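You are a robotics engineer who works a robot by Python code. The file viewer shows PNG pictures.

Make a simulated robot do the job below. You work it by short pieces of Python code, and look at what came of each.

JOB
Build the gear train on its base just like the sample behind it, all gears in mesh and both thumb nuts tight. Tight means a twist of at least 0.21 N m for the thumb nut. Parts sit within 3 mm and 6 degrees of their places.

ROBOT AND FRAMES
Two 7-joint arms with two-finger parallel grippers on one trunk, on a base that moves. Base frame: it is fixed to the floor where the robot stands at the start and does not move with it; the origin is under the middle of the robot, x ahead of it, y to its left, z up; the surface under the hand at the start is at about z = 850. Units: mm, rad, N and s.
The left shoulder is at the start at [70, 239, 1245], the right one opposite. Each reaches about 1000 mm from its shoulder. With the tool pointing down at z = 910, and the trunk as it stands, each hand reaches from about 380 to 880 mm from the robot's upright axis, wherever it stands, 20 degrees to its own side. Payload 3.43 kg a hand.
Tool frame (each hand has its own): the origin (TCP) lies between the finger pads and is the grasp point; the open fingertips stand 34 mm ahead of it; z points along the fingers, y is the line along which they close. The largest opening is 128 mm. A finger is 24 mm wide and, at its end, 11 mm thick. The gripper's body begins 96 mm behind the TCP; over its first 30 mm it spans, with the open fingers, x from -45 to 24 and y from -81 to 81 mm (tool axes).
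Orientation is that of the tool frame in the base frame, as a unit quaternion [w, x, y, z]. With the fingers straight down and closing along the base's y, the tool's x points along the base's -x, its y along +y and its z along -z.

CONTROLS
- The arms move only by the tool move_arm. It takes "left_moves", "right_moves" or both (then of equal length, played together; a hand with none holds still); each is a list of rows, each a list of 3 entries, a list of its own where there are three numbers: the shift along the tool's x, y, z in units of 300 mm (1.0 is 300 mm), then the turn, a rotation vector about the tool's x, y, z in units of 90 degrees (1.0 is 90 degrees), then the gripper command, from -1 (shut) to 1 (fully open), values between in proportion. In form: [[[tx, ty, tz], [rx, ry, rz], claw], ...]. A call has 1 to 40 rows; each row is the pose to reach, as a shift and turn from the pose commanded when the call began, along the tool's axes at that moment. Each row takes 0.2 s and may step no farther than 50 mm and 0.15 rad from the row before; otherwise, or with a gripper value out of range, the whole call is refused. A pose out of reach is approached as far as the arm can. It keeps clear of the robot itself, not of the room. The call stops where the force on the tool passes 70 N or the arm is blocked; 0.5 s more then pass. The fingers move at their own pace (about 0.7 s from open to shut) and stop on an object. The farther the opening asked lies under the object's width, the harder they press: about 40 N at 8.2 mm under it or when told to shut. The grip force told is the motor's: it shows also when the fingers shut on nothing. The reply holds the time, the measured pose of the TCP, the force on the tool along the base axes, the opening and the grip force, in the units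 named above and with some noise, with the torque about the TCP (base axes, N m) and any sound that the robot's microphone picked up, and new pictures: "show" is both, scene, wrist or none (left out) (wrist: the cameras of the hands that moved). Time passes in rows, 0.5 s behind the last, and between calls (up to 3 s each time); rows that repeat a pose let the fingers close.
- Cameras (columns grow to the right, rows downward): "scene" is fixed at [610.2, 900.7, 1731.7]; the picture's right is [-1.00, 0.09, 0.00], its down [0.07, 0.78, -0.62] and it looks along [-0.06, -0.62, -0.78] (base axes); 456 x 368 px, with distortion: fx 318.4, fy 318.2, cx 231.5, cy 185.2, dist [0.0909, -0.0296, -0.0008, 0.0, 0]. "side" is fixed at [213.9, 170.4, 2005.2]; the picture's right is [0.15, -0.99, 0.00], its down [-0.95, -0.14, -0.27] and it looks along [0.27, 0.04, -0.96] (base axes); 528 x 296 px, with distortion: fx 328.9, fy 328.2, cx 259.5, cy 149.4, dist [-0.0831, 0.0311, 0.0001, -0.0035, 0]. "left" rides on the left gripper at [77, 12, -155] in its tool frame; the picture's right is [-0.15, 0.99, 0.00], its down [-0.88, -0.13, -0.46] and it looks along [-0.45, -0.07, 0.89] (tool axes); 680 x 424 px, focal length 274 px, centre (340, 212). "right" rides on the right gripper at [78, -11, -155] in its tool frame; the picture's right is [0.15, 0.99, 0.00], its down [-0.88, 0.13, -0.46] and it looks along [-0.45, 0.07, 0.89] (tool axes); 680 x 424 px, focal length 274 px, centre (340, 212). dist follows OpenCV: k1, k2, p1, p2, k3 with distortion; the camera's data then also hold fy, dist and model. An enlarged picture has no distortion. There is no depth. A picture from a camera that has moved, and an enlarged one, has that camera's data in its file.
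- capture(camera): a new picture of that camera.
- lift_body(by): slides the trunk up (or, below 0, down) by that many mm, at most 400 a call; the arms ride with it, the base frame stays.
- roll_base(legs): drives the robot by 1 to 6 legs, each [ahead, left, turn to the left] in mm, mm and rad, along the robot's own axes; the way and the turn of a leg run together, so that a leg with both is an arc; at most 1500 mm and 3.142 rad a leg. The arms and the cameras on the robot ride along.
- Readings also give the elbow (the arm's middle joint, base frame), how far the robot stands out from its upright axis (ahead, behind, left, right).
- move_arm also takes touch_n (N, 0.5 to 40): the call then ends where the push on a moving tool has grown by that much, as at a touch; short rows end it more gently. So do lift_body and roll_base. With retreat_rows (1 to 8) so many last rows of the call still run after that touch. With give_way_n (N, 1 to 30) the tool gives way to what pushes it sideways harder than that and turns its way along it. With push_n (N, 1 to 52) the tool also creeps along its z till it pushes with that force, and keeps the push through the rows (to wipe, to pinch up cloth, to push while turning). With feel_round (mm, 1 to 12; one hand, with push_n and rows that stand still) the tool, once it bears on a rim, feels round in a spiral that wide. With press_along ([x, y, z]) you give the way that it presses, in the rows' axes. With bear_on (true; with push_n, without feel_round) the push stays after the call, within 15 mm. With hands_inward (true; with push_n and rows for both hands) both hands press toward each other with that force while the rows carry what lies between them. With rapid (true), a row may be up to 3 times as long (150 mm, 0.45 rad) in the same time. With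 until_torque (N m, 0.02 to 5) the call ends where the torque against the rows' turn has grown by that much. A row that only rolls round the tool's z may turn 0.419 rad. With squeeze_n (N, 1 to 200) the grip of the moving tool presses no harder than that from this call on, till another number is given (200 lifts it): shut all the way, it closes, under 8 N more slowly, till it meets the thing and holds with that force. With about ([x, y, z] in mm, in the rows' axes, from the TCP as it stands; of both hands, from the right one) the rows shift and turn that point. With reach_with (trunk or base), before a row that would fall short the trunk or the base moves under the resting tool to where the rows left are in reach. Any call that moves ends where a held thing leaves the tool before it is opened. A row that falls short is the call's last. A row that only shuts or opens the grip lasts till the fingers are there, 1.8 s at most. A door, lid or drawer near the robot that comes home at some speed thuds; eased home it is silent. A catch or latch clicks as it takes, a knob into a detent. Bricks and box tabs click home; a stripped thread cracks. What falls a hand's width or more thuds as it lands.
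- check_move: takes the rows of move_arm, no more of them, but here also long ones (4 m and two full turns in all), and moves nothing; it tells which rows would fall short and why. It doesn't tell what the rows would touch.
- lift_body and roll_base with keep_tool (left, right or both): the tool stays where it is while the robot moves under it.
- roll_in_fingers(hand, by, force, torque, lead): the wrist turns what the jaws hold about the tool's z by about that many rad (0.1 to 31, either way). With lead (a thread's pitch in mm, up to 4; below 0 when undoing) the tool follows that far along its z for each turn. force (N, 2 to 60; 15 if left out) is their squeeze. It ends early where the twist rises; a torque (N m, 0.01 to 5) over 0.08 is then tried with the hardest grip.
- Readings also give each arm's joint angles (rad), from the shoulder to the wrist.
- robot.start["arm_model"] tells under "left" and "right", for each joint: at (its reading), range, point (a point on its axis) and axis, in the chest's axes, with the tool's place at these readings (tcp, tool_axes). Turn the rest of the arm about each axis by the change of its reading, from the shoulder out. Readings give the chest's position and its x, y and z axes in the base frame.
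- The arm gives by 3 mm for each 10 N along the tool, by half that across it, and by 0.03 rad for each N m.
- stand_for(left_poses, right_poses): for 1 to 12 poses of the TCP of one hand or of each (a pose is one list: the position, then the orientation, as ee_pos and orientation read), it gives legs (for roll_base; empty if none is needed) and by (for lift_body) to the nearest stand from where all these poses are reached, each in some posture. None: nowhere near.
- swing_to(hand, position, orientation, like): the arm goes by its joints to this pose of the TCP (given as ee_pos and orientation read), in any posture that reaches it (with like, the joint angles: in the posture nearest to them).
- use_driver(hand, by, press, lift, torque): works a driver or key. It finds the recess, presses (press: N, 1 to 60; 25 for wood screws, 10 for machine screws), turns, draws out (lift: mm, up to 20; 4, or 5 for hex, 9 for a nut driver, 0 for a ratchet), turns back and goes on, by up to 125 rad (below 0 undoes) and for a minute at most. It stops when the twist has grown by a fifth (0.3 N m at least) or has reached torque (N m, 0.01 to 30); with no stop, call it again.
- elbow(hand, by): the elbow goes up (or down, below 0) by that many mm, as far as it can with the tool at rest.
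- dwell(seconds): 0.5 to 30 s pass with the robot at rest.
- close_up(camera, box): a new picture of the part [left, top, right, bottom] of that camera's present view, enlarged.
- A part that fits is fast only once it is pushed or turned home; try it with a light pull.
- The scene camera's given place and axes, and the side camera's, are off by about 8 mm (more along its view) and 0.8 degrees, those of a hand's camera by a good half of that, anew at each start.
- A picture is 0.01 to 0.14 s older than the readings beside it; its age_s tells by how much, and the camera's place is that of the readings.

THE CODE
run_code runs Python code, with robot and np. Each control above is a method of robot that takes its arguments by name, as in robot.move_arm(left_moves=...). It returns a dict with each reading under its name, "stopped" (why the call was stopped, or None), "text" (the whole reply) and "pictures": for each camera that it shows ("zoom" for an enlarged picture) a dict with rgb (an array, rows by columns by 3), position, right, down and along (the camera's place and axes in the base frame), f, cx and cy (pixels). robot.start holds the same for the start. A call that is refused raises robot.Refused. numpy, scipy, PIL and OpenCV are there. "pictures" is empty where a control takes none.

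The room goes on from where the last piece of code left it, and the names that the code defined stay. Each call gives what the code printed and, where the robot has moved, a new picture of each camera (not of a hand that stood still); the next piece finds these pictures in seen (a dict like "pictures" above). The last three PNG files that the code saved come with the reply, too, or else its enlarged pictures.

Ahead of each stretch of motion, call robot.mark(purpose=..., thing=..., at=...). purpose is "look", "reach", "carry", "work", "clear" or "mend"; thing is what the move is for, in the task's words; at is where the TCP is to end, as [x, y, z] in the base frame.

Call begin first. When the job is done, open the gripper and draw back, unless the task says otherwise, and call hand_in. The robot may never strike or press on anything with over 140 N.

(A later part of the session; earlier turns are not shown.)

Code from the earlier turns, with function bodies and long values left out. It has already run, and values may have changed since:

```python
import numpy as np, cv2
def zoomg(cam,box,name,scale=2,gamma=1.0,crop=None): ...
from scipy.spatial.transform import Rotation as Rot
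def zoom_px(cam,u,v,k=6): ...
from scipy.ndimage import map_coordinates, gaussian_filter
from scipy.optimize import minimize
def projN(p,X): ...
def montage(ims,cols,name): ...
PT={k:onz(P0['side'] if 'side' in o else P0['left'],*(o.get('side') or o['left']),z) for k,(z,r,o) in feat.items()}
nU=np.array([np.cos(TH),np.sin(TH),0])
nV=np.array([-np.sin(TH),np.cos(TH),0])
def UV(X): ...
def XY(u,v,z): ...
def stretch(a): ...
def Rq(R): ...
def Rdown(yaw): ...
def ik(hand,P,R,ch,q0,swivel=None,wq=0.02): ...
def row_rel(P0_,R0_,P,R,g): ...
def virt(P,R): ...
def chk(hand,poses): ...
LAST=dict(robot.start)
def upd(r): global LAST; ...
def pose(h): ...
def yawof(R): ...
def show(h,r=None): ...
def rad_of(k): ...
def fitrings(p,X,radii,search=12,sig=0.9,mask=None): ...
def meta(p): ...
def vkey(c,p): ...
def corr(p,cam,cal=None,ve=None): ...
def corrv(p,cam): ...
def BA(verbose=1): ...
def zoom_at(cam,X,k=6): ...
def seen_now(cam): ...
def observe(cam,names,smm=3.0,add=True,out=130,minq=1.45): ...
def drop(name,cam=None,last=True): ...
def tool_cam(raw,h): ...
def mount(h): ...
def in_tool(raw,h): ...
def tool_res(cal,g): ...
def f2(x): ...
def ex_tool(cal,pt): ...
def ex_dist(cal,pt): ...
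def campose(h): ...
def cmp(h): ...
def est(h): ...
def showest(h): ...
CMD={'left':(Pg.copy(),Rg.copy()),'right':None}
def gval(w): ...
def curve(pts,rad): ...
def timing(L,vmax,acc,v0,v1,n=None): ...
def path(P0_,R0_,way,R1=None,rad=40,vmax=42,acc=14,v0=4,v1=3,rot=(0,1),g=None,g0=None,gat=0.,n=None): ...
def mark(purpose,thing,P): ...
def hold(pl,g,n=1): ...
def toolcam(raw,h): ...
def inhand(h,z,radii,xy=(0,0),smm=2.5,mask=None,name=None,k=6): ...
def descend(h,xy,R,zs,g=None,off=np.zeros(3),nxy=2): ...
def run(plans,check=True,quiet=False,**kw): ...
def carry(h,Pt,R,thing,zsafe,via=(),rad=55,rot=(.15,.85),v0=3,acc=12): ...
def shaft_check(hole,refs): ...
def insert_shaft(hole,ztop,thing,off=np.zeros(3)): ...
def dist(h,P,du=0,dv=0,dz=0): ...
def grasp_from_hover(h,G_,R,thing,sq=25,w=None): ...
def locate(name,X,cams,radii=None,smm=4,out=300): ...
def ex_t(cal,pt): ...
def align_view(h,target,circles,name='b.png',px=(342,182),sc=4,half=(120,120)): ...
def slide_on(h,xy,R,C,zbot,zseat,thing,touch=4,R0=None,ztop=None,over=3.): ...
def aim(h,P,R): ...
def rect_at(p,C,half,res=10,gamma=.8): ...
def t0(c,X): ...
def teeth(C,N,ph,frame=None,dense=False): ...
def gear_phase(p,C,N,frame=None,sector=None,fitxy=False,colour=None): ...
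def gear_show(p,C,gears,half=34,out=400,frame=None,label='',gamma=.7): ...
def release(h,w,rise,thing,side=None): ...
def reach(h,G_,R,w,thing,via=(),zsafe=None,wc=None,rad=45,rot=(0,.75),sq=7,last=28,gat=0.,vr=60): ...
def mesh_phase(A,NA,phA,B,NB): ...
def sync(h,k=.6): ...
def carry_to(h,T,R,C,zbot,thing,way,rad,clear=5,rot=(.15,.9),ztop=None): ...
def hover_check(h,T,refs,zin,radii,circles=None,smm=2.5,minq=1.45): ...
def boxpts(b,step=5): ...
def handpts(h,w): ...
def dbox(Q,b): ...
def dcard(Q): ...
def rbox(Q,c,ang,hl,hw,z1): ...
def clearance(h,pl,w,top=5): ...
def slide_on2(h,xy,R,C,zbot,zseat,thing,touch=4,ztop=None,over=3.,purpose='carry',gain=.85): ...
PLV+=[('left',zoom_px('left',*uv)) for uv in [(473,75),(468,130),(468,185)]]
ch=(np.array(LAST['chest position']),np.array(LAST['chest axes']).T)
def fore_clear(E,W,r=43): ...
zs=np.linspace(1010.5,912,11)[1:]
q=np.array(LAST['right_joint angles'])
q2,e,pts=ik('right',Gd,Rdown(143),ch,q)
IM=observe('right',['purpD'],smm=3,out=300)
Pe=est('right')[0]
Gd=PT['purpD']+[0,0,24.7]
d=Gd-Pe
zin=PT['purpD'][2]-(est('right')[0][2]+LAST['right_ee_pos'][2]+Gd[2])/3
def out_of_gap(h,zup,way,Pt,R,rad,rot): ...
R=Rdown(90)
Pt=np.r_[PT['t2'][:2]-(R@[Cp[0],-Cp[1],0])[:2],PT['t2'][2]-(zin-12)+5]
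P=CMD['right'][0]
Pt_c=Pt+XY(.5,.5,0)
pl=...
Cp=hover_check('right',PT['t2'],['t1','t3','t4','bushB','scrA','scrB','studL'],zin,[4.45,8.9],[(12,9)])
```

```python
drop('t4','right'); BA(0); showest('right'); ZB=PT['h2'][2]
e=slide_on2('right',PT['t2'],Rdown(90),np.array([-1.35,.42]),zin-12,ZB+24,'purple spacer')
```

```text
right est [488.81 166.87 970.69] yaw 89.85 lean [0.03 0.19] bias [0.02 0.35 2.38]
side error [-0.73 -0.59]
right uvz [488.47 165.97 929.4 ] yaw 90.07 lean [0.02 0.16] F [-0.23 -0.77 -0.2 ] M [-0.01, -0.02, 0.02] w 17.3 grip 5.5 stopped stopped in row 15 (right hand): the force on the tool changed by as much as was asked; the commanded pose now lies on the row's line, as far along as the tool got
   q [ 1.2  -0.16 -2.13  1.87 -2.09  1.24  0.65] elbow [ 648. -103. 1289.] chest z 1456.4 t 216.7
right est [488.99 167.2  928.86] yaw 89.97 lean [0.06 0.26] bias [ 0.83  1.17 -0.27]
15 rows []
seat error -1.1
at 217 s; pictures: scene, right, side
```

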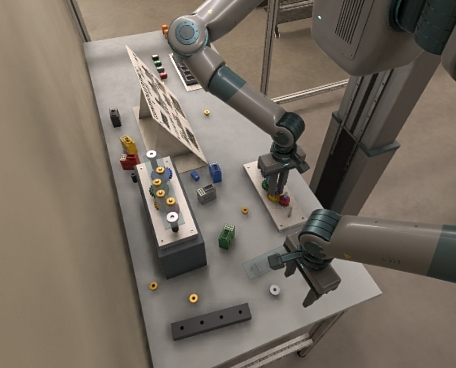

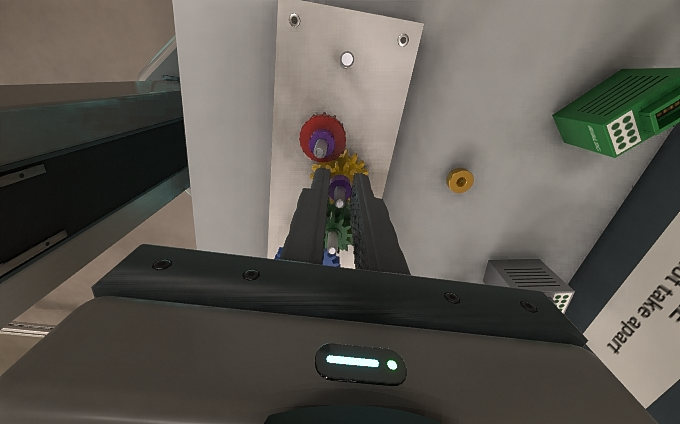

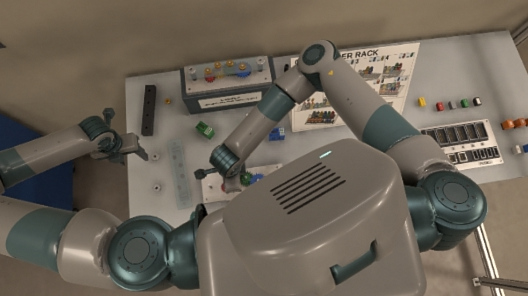

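```python
sync('right',.5)
release('right',28,42,'purple spacer')
P,R0=CMD['right']; Gt=PT['tubeB']+[0,0,19]; Ph=np.r_[Gt[:2],1030.]
pl=path(P,R0,[XY(690,20,1195),XY(890,-85,1200),Ph+[0,0,45],Ph],Rdown(140),rad=[90,50,20],rot=(.05,.6),g=gval(30),acc=10,v1=2)
cl_=clearance('right',pl,30); print(len(pl),cl_)
if cl_[0][1]>10:
    mark('reach','black tube',Ph); r=run({'right':pl})
    IM=observe('right',['tubeB','sNutR','sB4'],smm=3,out=300); BA(0); showest('right'); montage(IM,3,'a.png')
    zq=zoomg('scene',[75,70,195,215],'b.png',2.2,.6)
    q=np.array(LAST['right_joint angles']); Gt=PT['tubeB']+[0,0,19]
    q2,e,pts=ik('right',Gt,Rdown(140),ch,q); print(q2,round(e,1),UV(pts[3]).round(),round(fore_clear(pts[4],pts[5],49),1))
    print(clearance('right',[(Gt+[0,0,dz],Rdown(140)) for dz in range(0,130,8)],30,6))
```

```text
5 rows []
21 [(('body', 'wall'), 15.2, 18), (('wrist', 'wall'), 19.0, 18), (('side', 'wall'), 27.4, 18), (('flange', 'wall'), 38.0, 18), (('fing', 'ped'), 39.6, 20)]
right uvz [ 900.31  -86.51 1030.5 ] yaw 139.75 lean [-0.15  0.21] F [ 0.41 -0.02 -0.9 ] M [-0.05, -0.02, -0.01] w 30.1 grip 0.1 stopped None
   q [ 1.45  0.33 -1.9   1.21 -1.55  1.18 -1.54] elbow [ 674. -313. 1395.] chest z 1457.1 t 223.0
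right est [ 901.    -86.17 1029.54] yaw 139.57 lean [-0.15  0.13] bias [-0.49 -0.51 -0.46]
21 rows []
right est [ 900.6   -86.76 1029.52] yaw 139.57 lean [-0.18  0.08] bias [-0.89 -1.1  -0.48]
[ 1.24  0.2  -1.92  0.9  -1.58  1.05 -1.69] 0.0 [ 666. -261. 1309.] 24.4
[(('body', 'wall'), 15.1, 0), (('fing', 'redmod'), 16.1, 0), (('cam', 'card'), 18.9, 1), (('wrist', 'wall'), 18.9, 0), (('side', 'wall'), 27.3, 0), (('body', 'ped'), 27.9, 0)]
at 223 s; pictures: scene, right, side, a.png, b.png
```

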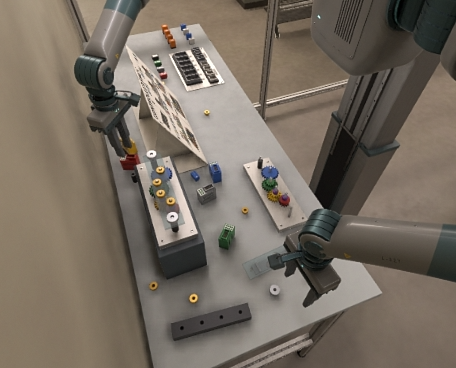

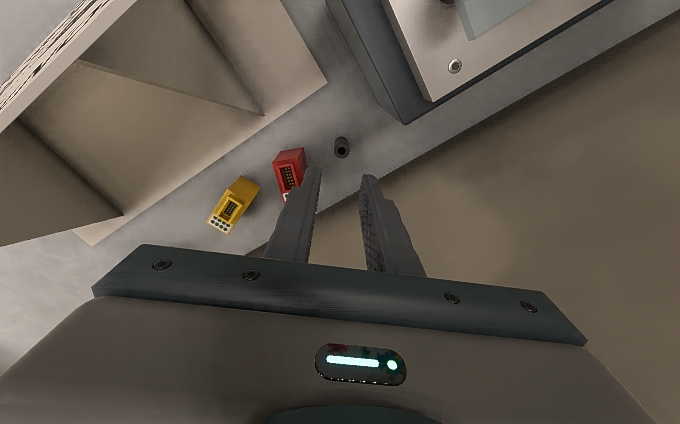

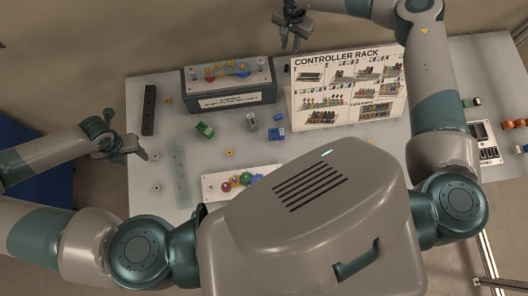

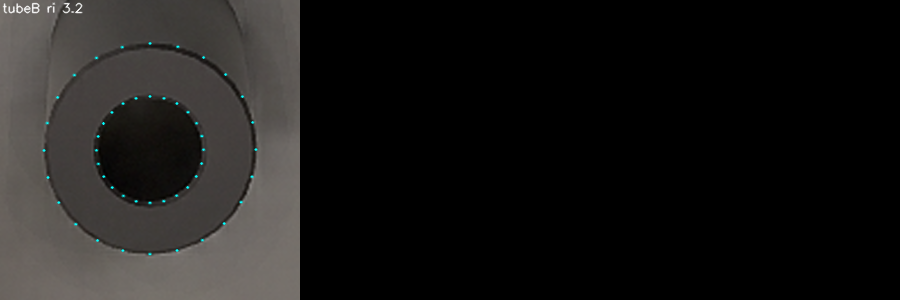

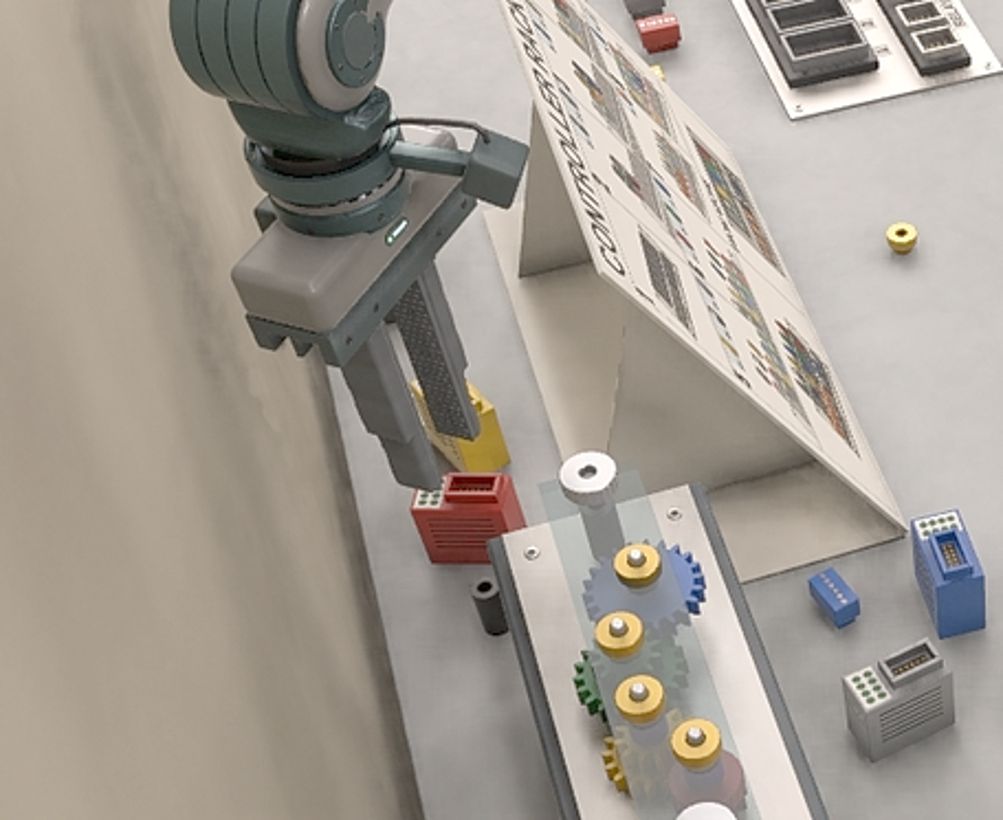

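```python
P,R=CMD['right']; Pe=est('right')[0]; d=Gt-Pe; print(UV(d))
ss=timing(-d[2],18,6,3,1)/-d[2]
pl=[(P+d*[min(1,4*f),min(1,4*f),f],R,None) for f in ss]
pl=hold(hold(hold(pl,None),gval(22)),gval(14.5))
mark('reach','black tube',Gt); r=run({'right':pl},squeeze_n=7)
zinT=PT['tubeB'][2]-(est('right')[0][2]+LAST['right_ee_pos'][2]+Gt[2])/3
Ct,im=inhand('right',zinT,[4.5,8.9],name='a.png'); print(Ct)
```

```text
[   0.98    1.28 -123.96]
right uvz [902.54 -87.07 905.4 ] yaw 139.97 lean [-0.51  0.02] F [-0.08 -0.6   1.2 ] M [0.02, -0.01, -0.01] w 17.2 grip 9.1 stopped None
   q [ 1.26  0.21 -1.94  0.92 -1.56  1.04 -1.69] elbow [ 665. -261. 1312.] chest z 1454.8 t 226.7
right est [902.67 -86.2  904.97] yaw 140.00 lean [-0.42 -0.07] bias [ 0.2  -1.82 -1.07]
13 rows []
[  0.04   0.53 -18.75]
at 227 s; pictures: scene, right, side, a.png
```

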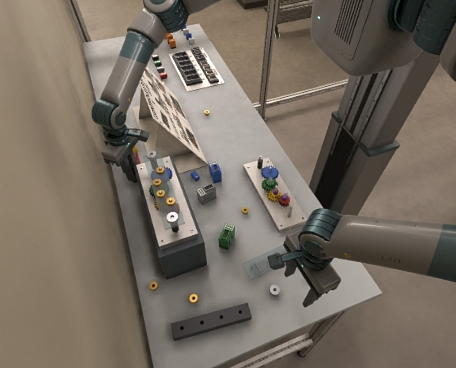

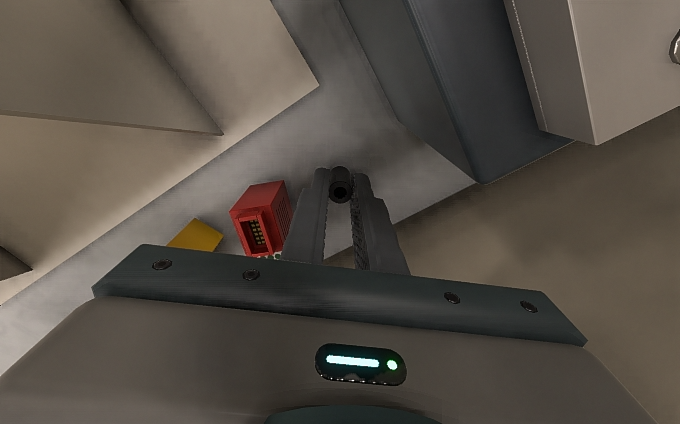

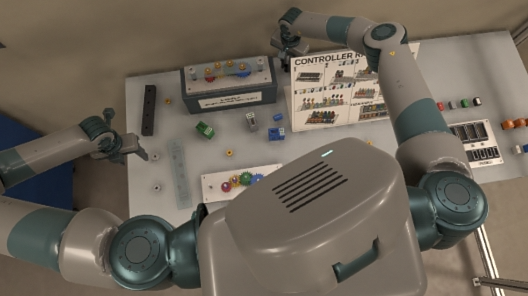

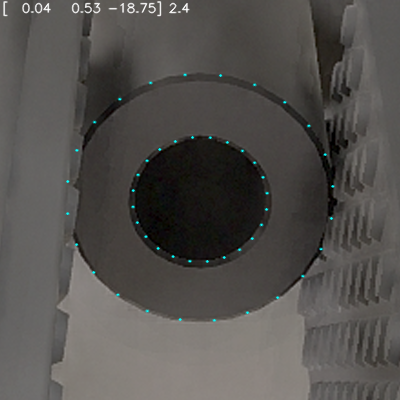

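```python
R=Rdown(90); Ct=np.array([.04,.4,zinT]); Pt=np.r_[PT['studL'][:2]-(R@[Ct[0],-Ct[1],0])[:2],PT['studL'][2]-(zinT-37)+4]
P=CMD['right'][0]; Pt_c=Pt+XY(0,-.5,-1)
pl=out_of_gap('right',1010,[np.r_[P[:2]-6*nU[:2],1215],XY(740,40,1212),XY(520,225,1025),Pt_c+[0,0,16]],Pt_c,R,[70,80,40,14],(.3,.85))
print(len(pl),clearance('right',pl,18),clearance('right',[(p_-[0,0,22],r_) for p_,r_,g_ in pl[8:]],18,3))
mark('carry','black tube',Pt); r=run({'right':pl})
Ct=hover_check('right',PT['studL'],['t1','t2','nutA','nutB','bushB','scrA','scrB'],zinT,[4.5,8.9],[(37,9)])
```

```text
28 [(('body', 'wall'), 14.2, 0), (('wrist', 'wall'), 18.1, 0), (('cam', 'card'), 20.3, 2), (('fing', 'redmod'), 23.4, 0), (('side', 'wall'), 26.4, 0)] [(('body', 'wall'), 17.3, 0), (('wrist', 'wall'), 21.1, 0), (('side', 'wall'), 29.5, 0)]
right uvz [478.87 249.28 985.4 ] yaw 89.66 lean [-0.07  0.09] F [-0.59 -0.24  0.2 ] M [0.01, 0.0, 0.0] w 17.2 grip 9.1 stopped None
   q [ 1.21 -0.31 -1.97  1.75 -1.97  1.37  0.59] elbow [ 629.  -41. 1301.] chest z 1457.8 t 232.8
right est [480.32 250.7  985.  ] yaw 89.73 lean [-0.09 -0.01] bias [0.72 0.72 0.72]
28 rows []
right est [480.17 249.93 985.3 ] yaw 89.69 lean [-0.02 -0.08] bias [ 0.57 -0.05  1.03]
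in hand [ -0.05   0.56 -18.75]
target in tool [  0.67   0.95 -59.78]
at 233 s; pictures: scene, right, side, a.png, b.png
```

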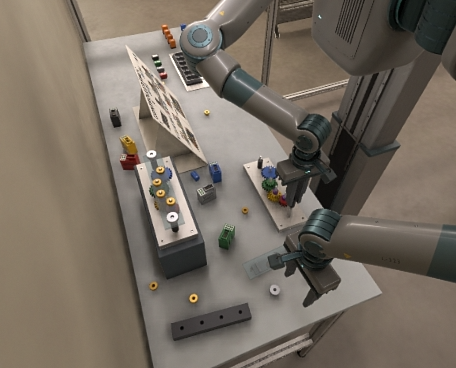

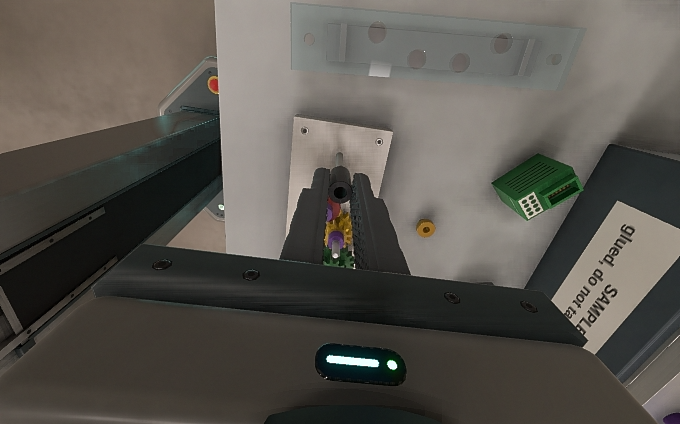

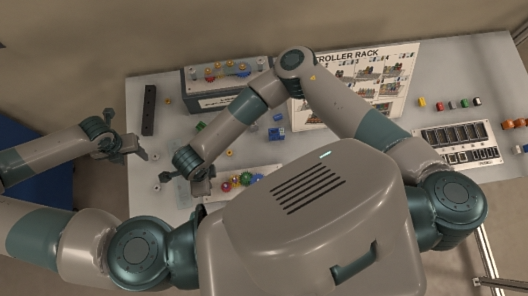

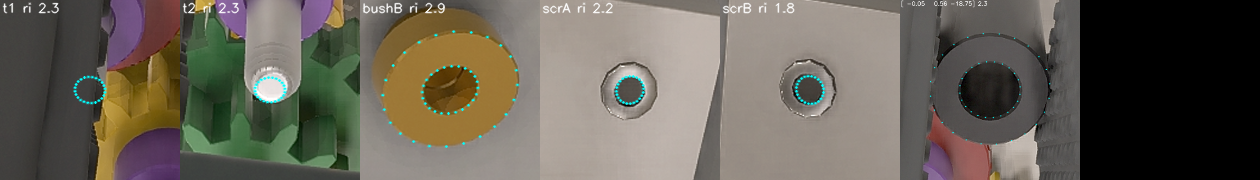

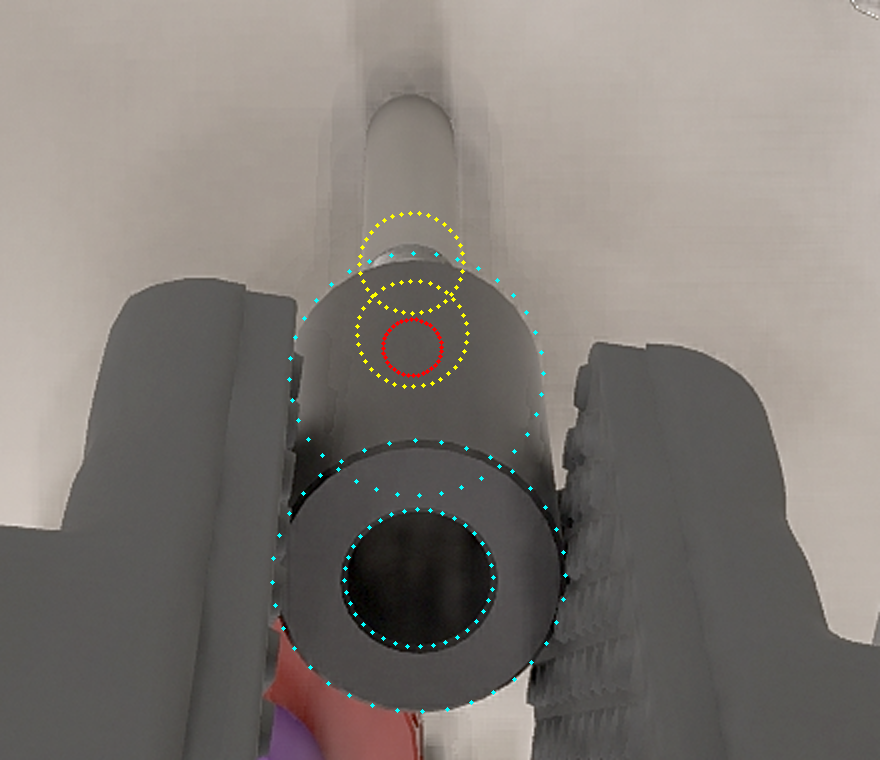

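```python
drop('t1','right'); BA(0); showest('right'); ZB=PT['h2'][2]
PLV+=[('right',zoom_px('right',*uv)) for uv in [(335,40),(420,48),(490,52),(545,58)]]
e=slide_on2('right',PT['studL'],Rdown(90),np.array([-.3,.5]),zinT-37,ZB,'black tube',ztop=PT['studL'][2],over=4)
```

```text
right est [480.33 249.92 985.15] yaw 89.68 lean [-0.05 -0.09] bias [ 0.74 -0.07  0.87]
side error [-0.56  0.99]
right uvz [479.52 250.76 925.7 ] yaw 89.66 lean [-0.16  0.02] F [-0.08 -0.6  -0.5 ] M [0.0, 0.0, 0.0] w 17.2 grip 8.9 stopped stopped in row 20 (right hand): the force on the tool changed by as much as was asked; the commanded pose now lies on the row's line, as far along as the tool got
   q [ 1.07 -0.29 -2.01  1.64 -2.08  1.35  0.52] elbow [ 610.  -49. 1254.] chest z 1456.0 t 237.5
right est [479.65 251.04 925.89] yaw 89.73 lean [-0.16  0.06] bias [0.53 0.21 0.09]
20 rows []
seat error 0.4
at 237 s; pictures: scene, right, side, 790_zoom.png, 791_zoom.png, 792_zoom.png
```

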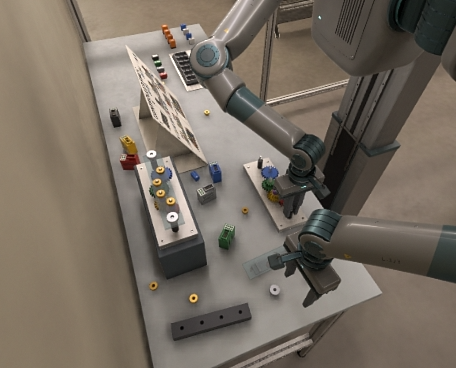

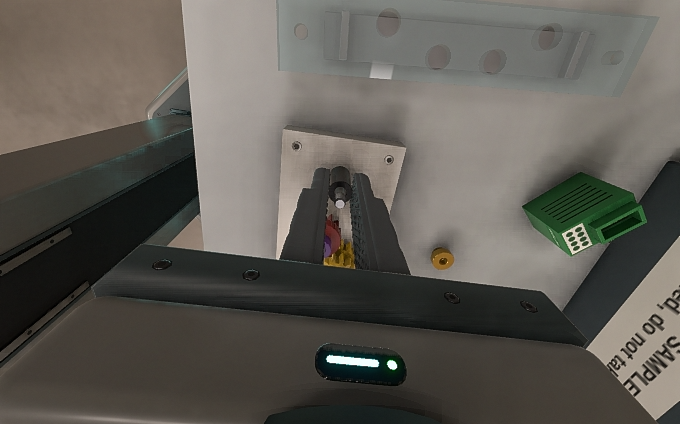

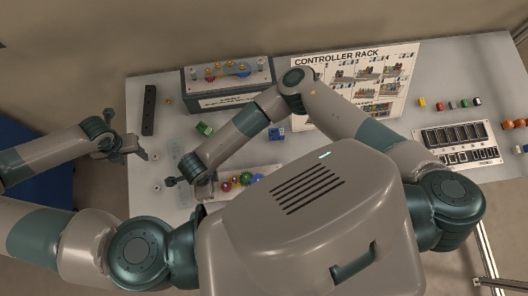

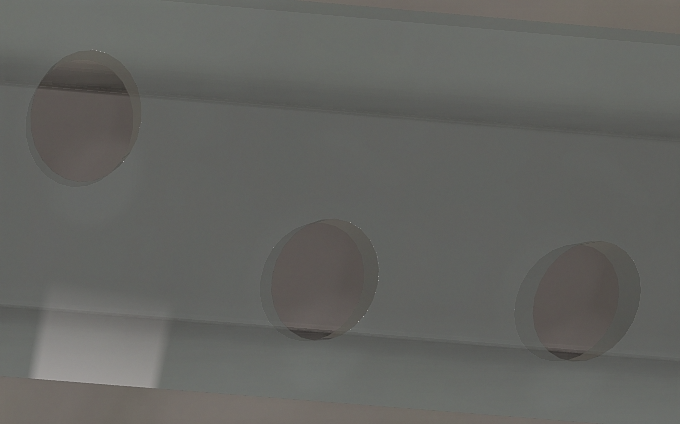

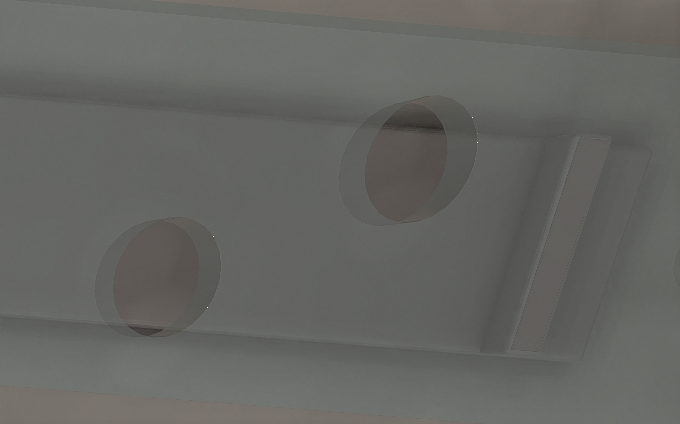

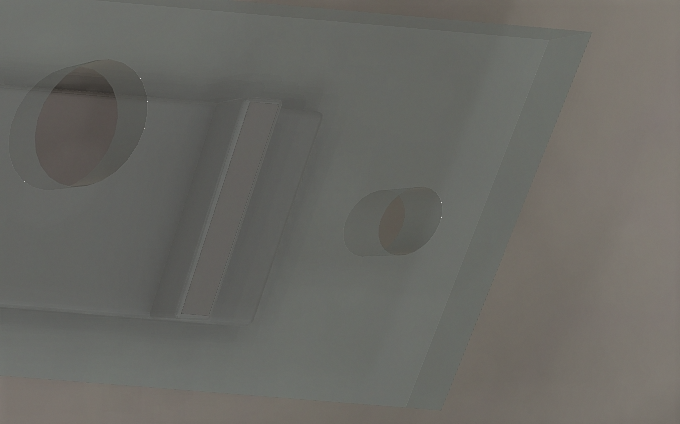

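```python
cB=(PT['studL']+PT['studR'])/2; eA=(PT['studL']-PT['studR']); eA[2]=0; LS=np.linalg.norm(eA); eA/=LS; eB=np.cross(eA,[0,0,1.])
HL=[((PT[k]-cB)@eA,(PT[k]-cB)@eB) for k in('h1','h2','h3','h4')]; print(LS,np.round(HL,2),np.degrees(np.arctan2(eA@nV,eA@nU)))
def plate_edges(c,ea,eb,ez,t,rb,rs,hl,hw,n=48):
    """c: middle of the top face"""
    Ps=[];Ns=[]; a=np.linspace(0,2*np.pi,n,endpoint=False)
    for dz in(0,-t):
        for (x,y),r in [(h,rb) for h in HL]+[((LS/2,0),rs),((-LS/2,0),rs)]:
            nn=np.cos(a)[:,None]*ea+np.sin(a)[:,None]*eb; Ps.append(c+x*ea+y*eb+dz*ez+r*nn);Ns.append(nn)
        for s in(-1,1):
            x=np.linspace(-hl+2,hl-2,60)[:,None]; Ps.append(c+x*ea+s*hw*eb+dz*ez);Ns.append(np.tile(eb,(60,1)))
            y=np.linspace(-hw+2,hw-2,24)[:,None]; Ps.append(c+y*eb+s*hl*ea+dz*ez);Ns.append(np.tile(ea,(24,1)))
    return np.vstack(Ps),np.vstack(Ns)
def prep(p,sig):
    im=p['rgb'].astype(np.float32); return [gaussian_filter(im[...,c],sig) for c in range(3)]
def edge_score(p,g,P,N,w):
    A=projN(p,P+N*w);B=projN(p,P-N*w);H,W=g[0].shape; ok=(A[:,0]>3)&(A[:,0]<W-3)&(A[:,1]>3)&(A[:,1]<H-3)
    if ok.sum()==0: return np.zeros(0)
    s=lambda Q:np.stack([map_coordinates(ch,[Q[ok,1]-.5,Q[ok,0]-.5],order=1,mode='nearest') for ch in g],-1)
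    return np.sqrt(np.linalg.norm(s(A)-s(B),axis=-1)+1)-1
views=[corrv(p,c) for c,p in PLV]+[t0('left',XY(u,360,862)) for u in(450,540,640)]
def plate_pose(x):
    th=np.radians(x[3]); ea=np.cos(th)*nU+np.sin(th)*nV; return XY(x[0],x[1],x[2]),ea,np.cross(ea,[0,0,1.]),np.array([0,0,1.])
x=np.array([548.5,361,868,4.4,8,8.2,4.6,127,25])
for w,sig in((1.5,6),(.7,3),(.3,1.3),(.18,.9)):
    G=[prep(p,sig) for p in views]
    def f(x):
        P,N=plate_edges(*plate_pose(x),*x[4:]); return -sum(edge_score(p,g,P,N,w).sum() for p,g in zip(views,G))/1000
    free=[0,1,2,3] if w>1 else list(range(9))
    def ff(y): z=x.copy();z[free]=y;return f(z)
    o=minimize(ff,x[free],method='Nelder-Mead',options=dict(initial_simplex=x[free]+np.vstack([np.zeros(len(free)),np.diag((w*np.array([1,1,1,.4,1,.5,.5,1,1]))[free])]),xatol=.01,fatol=1e-4,maxfev=1200)); x[free]=o.x; print(x,o.fun)
PLX=x.copy(); P,N=plate_edges(*plate_pose(x),*x[4:])
ims=[]
for i in(0,3,4,6,9,10):
    im=stretch(views[i]['rgb']).copy()
    for q in projN(views[i],P): cv2.circle(im,(int((q[0]-.5)*16),int((q[1]-.5)*16)),12,(255,0,0),-1,cv2.LINE_AA,4)
    ims.append(im)
montage(ims,2,'a.png')
```

```text
223.15573931958056 [[ 59.39  -8.87]
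 [ 26.31   8.77]
 [-13.66   8.8 ]
 [-52.19  -9.1 ]] 89.91986755339109
[548.8  357.27 869.37   4.42   8.     8.2    4.6  127.    25.  ] -11.138005256652832
[548.89 357.32 869.21   4.35   7.95   7.99   4.49 127.27  24.96] -10.71074104309082
[548.88 357.33 869.18   4.32   7.92   7.98   4.48 127.43  24.98] -10.206753730773926
[548.89 357.35 869.19   4.31   7.93   7.98   4.49 127.45  24.99] -9.184527397155762
at 237 s; pictures: a.png
```

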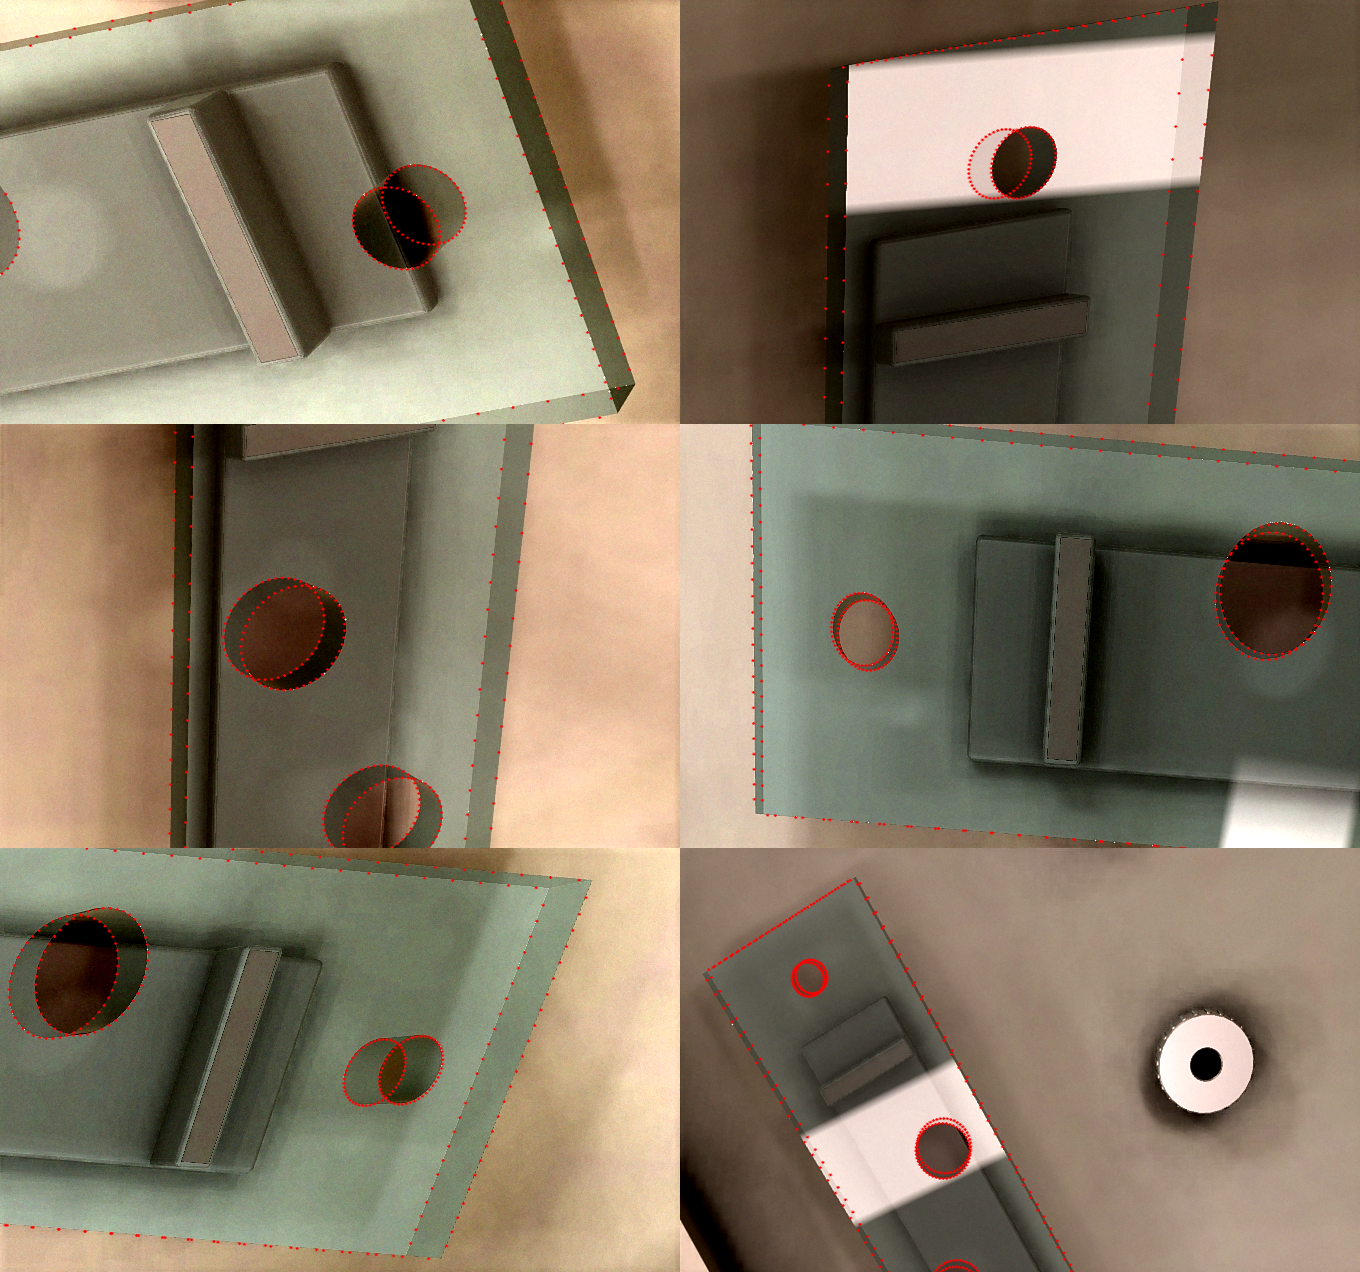

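```python
sync('right',.5)
release('right',28,48,'black tube')
G_=PT['bushA']+[0,0,27.6]
r=reach('right',G_,Rdown(90),34,'brass bush',via=[XY(520,150,982),XY(545,-150,975)],zsafe=955,wc=18.5,sq=7.5,last=25)
zinA=PT['bushA'][2]-(est('right')[0][2]+LAST['right_ee_pos'][2]+G_[2]-.6)/3
Ca,im=inhand('right',zinA,[4.45,10.8]); print(Ca)
sync('left',.7)
c,ea,eb,ez=plate_pose(PLX); G_=c+8*ea+[0,0,21.5]
r=reach('left',G_,Rdown(PLX[3]),68,'clear top plate',zsafe=960,wc=None,sq=20,last=28)
IM=observe('left',['nutA','nutB','bushB','scrA','scrB'],smm=3,out=200); BA(0); showest('left'); print(UV(G_)); montage(IM+[cv2.resize(im,(200,200))],6,'a.png')
```

```text
5 rows []
right uvz [ 553.49 -331.75  890.  ] yaw 89.66 lean [-0.32  0.05] F [0.37 0.2  2.  ] M [0.0, -0.02, -0.01] w 21.4 grip 8.8 stopped None
   q [ 1.15  1.09 -2.13  2.06 -2.32  0.91 -0.28] elbow [ 456. -570. 1353.] chest z 1457.6 t 244.8
right est [ 553.61 -332.36  889.48] yaw 89.69 lean [-0.3  -0.03] bias [-1.69 -0.42 -2.64]
23 rows []
[ -0.12   0.6  -25.81]
left uvz [560.26 356.71 891.9 ] yaw 4.27 lean [0. 0.] F [1.92 0.16 0.3 ] M [0.01, 0.0, -0.05] w 68.2 grip 0.0 stopped None
   q [ 1.17  0.98 -2.15  2.1   0.79 -0.98 -1.61] elbow [ 504.  617. 1338.] chest z 1455.9 t 247.6
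left est [558.37 357.59 891.36] yaw 4.31 lean [ 0.02 -0.12] bias [ 1.51 -0.36  0.67]
9 rows []
left est [559.61 358.23 891.61] yaw 4.34 lean [-0.06 -0.21] bias [2.74 0.28 0.92]
[556.87 357.95 890.69]
at 248 s; pictures: scene, right, left, side, a.png
```

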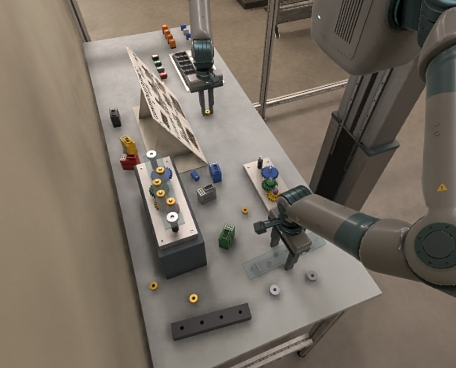

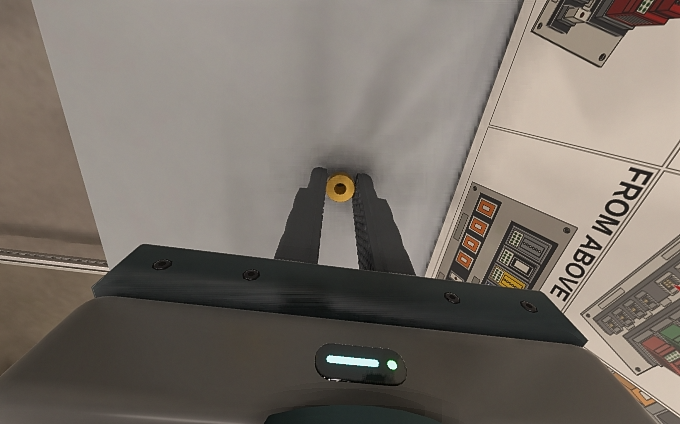

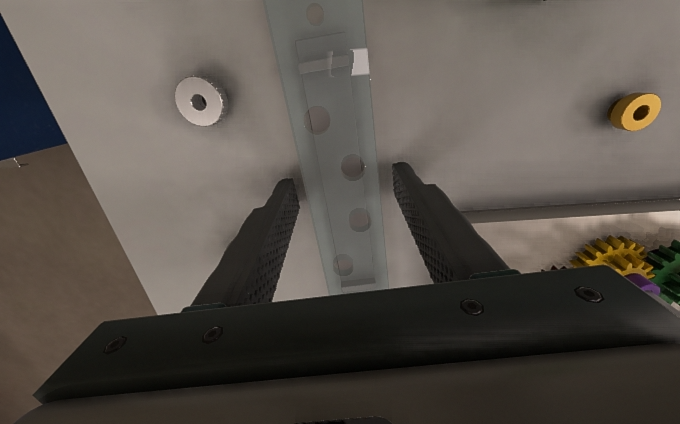

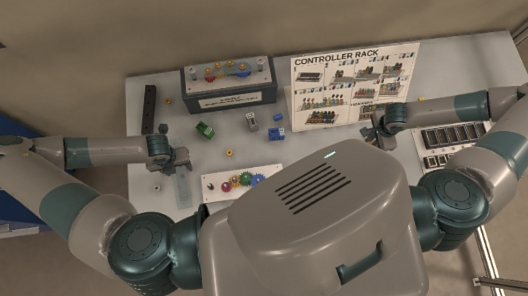

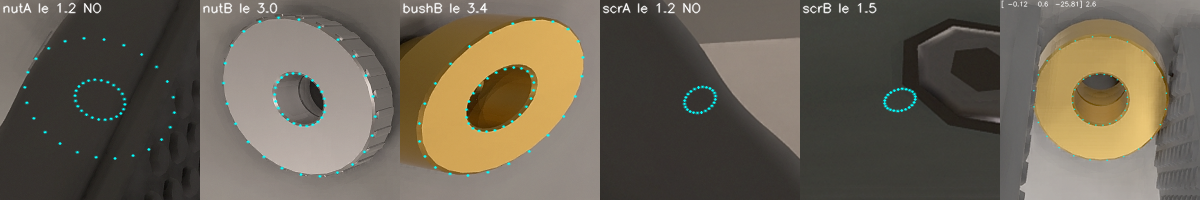

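```python
drop('scrB','left'); BA(0); showest('left')
def plate_in_hand(x0,name='b.png',coarse=True,free=(0,1,2,3,4,5)):
    """x: centre (3), yaw, pitch, roll in deg; frame (tool x,-tool y,up)"""
    vs=[toolcam(zoom_px('left',*uv),'left') for uv in [(318,35),(322,75),(330,122),(345,170),(352,218),(350,262)]]
    def pz(x):
        R=Rot.from_euler('ZYX',x[3:6],degrees=True).as_matrix(); return x[:3],R[:,0],-R[:,1],R[:,2]
    x=np.array(x0,float); free=list(free)
    for w,sig in(((1.,6),(.5,3)) if coarse else ((.5,3),))+((.25,1.6),(.15,1.)):
        G=[prep(p,sig) for p in vs]
        def ff(y):
            z=x.copy();z[free]=y; P,N=plate_edges(*pz(z),8,7.98,4.49,127.45,25); return -sum(np.minimum(edge_score(p,g,P,N,w),3).sum() for p,g in zip(vs,G))/1000
        o=minimize(ff,x[free],method='Nelder-Mead',options=dict(initial_simplex=x[free]+np.vstack([np.zeros(len(free)),np.diag((w*np.array([1,1,1,.4,.4,.6]))[free])]),xatol=.005,fatol=1e-4,maxfev=700)); x[free]=o.x
    print('plate in hand',x,o.fun); P,N=plate_edges(*pz(x),8,7.98,4.49,127.45,25); ims=[]
    for p in vs:
        im=stretch(p['rgb']).copy()
        for q in projN(p,P): cv2.circle(im,(int((q[0]-.5)*16),int((q[1]-.5)*16)),12,(255,0,0),-1,cv2.LINE_AA,4)
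        ims.append(im)
    montage(ims,2,name); return x,pz(x)
P,R=CMD['left']
mark('reach','clear top plate',P); r=run({'left':[(P,R,gval(56)),(P,R,gval(45.5))]},squeeze_n=20)
Pe,Re=est('left'); c0=(Re.T@(c-Pe))*[1,-1,-1]; print(c0)
XH,_=plate_in_hand([-10.7,0,-22.4,0,0,0])
```

```text
left est [559.57 357.9  891.49] yaw 4.37 lean [ 0.04 -0.11] bias [ 2.7  -0.05  0.8 ]
left uvz [560.36 358.45 892.  ] yaw 4.27 lean [-0.11  0.01] F [-0.7  0.1  0.1] M [0.02, -0.01, 0.03] w 49.9 grip 19.8 stopped None
   q [ 1.17  0.98 -2.15  2.1   0.79 -0.98 -1.61] elbow [ 504.  619. 1336.] chest z 1455.9 t 249.0
left est [558.84 356.87 891.61] yaw 4.40 lean [-0.15  0.03] bias [ 1.98 -1.08  0.92]
2 rows []
[ -9.83   1.23 -22.45]
plate in hand [-11.45  -0.47 -22.26  -0.06  -0.2   -0.24] -1.9222291707992554
at 249 s; pictures: scene, left, side, b.png
```

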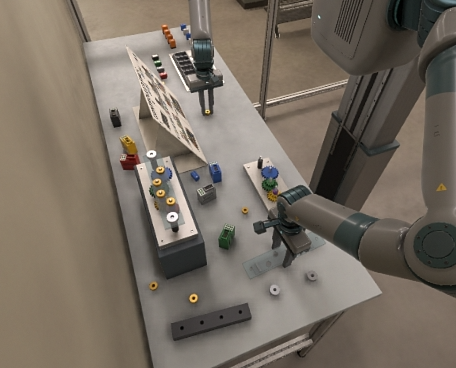

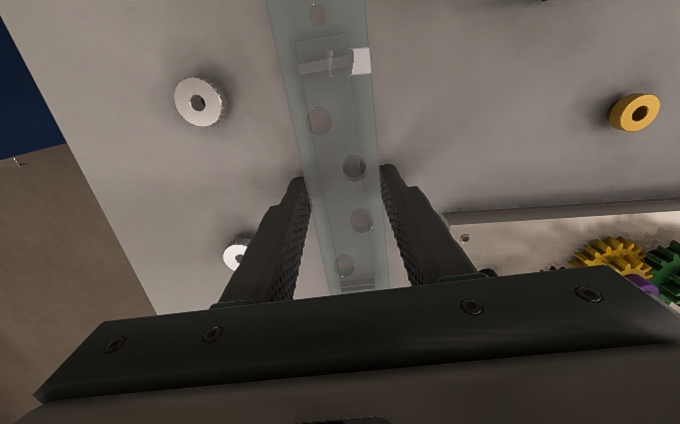

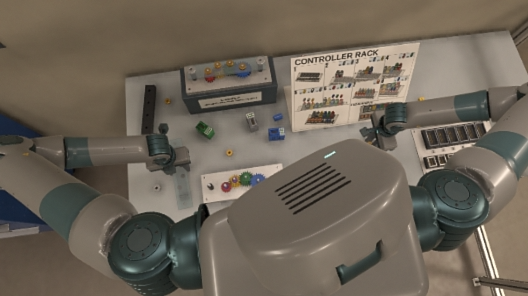

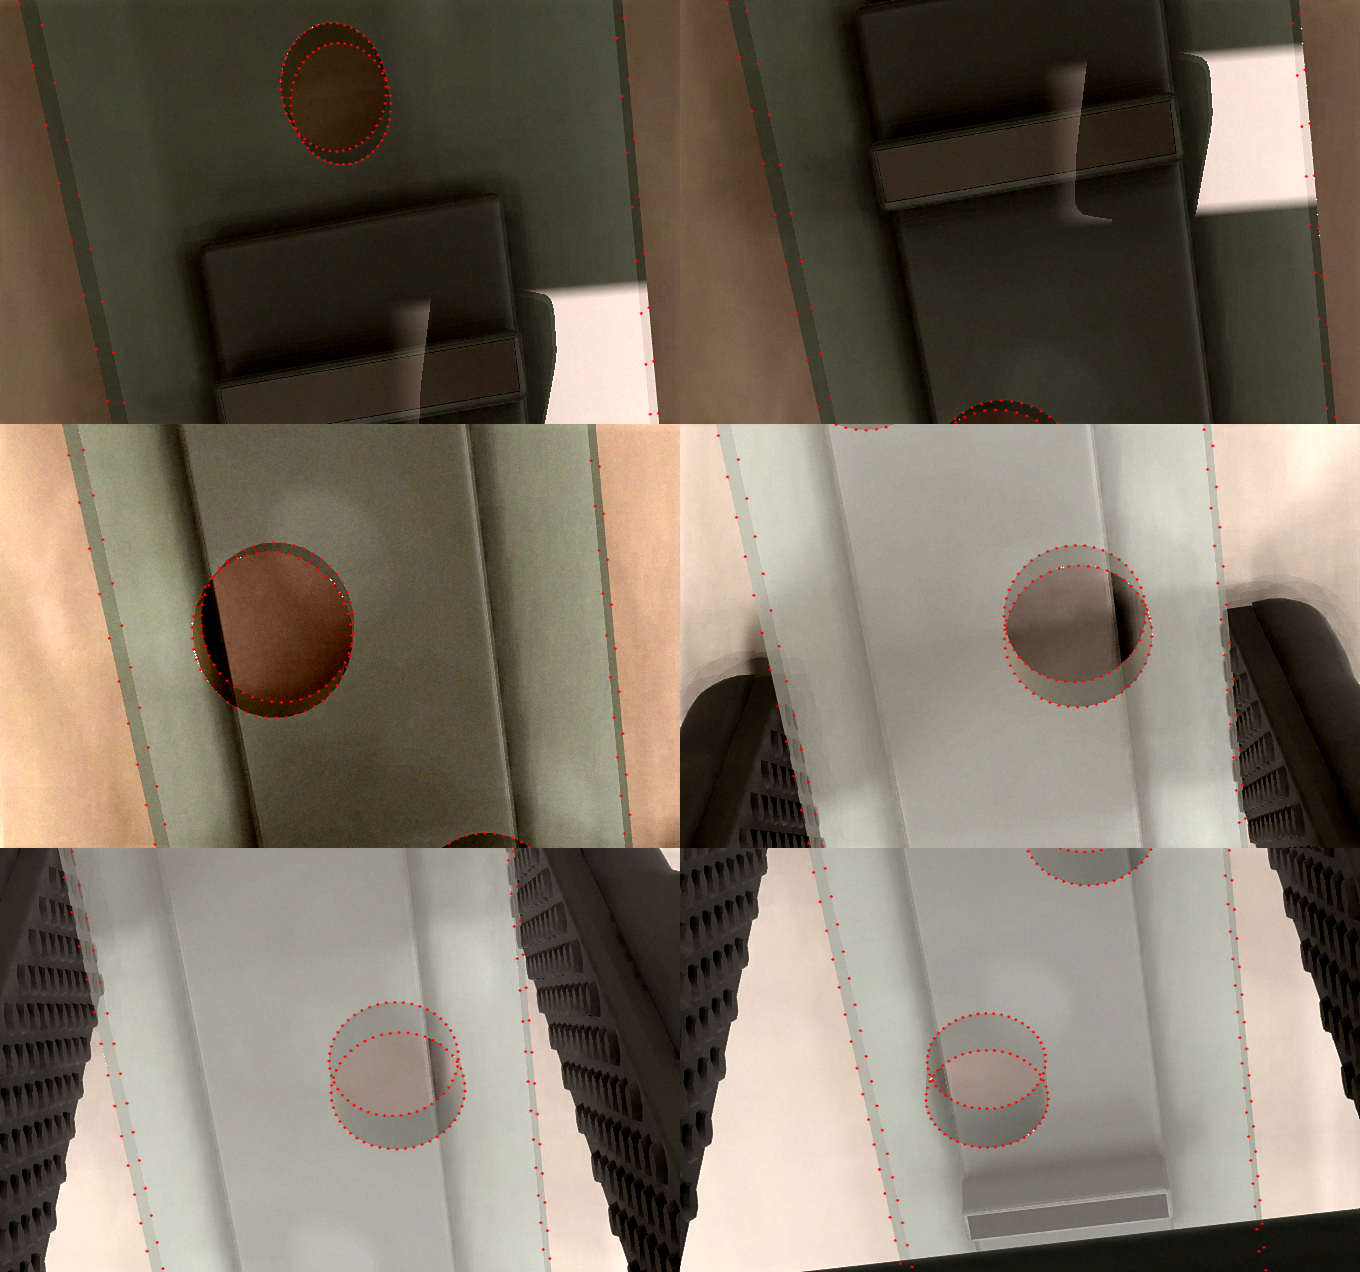

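```python
sync('left',.8)
cB=(PT['studL']+PT['studR'])/2
yawP=89.92-XH[3]; R=Rdown(yawP); Pt=np.r_[cB[:2]-(R@[XH[0],-XH[1],0])[:2],PT['studL'][2]+4.5+30.26]
P,R0=CMD['left']
pl=path(P,R0,[np.r_[P[:2],978],np.r_[Pt[:2],978],Pt],R,rad=[50,9],vmax=32,acc=7,v0=2,v1=1,rot=(.2,.85))
mark('carry','clear top plate',Pt); r=run({'left':pl})
IM=observe('left',['scrA','scrB','bushB','studL','t1','t2','t3','t4'],smm=2.5,out=200); montage(IM,8,'a.png')
XH,PZ=plate_in_hand(XH,coarse=False)
```

```text
left uvz [478.69 149.26 960.7 ] yaw 89.75 lean [-0.14  0.18] F [0.02 0.41 0.  ] M [-0.01, 0.01, 0.01] w 49.9 grip 19.5 stopped None
   q [ 0.86  0.56 -1.78  2.38  0.73 -1.62  0.29] elbow [ 553.  475. 1207.] chest z 1458.4 t 255.5
left est [477.65 148.95 960.13] yaw 89.86 lean [-0.11  0.07] bias [-0.89 -1.55 -0.32]
30 rows []
plate in hand [-11.36  -0.47 -22.15  -0.03  -0.15  -0.37] -2.20963191986084
at 256 s; pictures: scene, left, side, a.png, b.png
```

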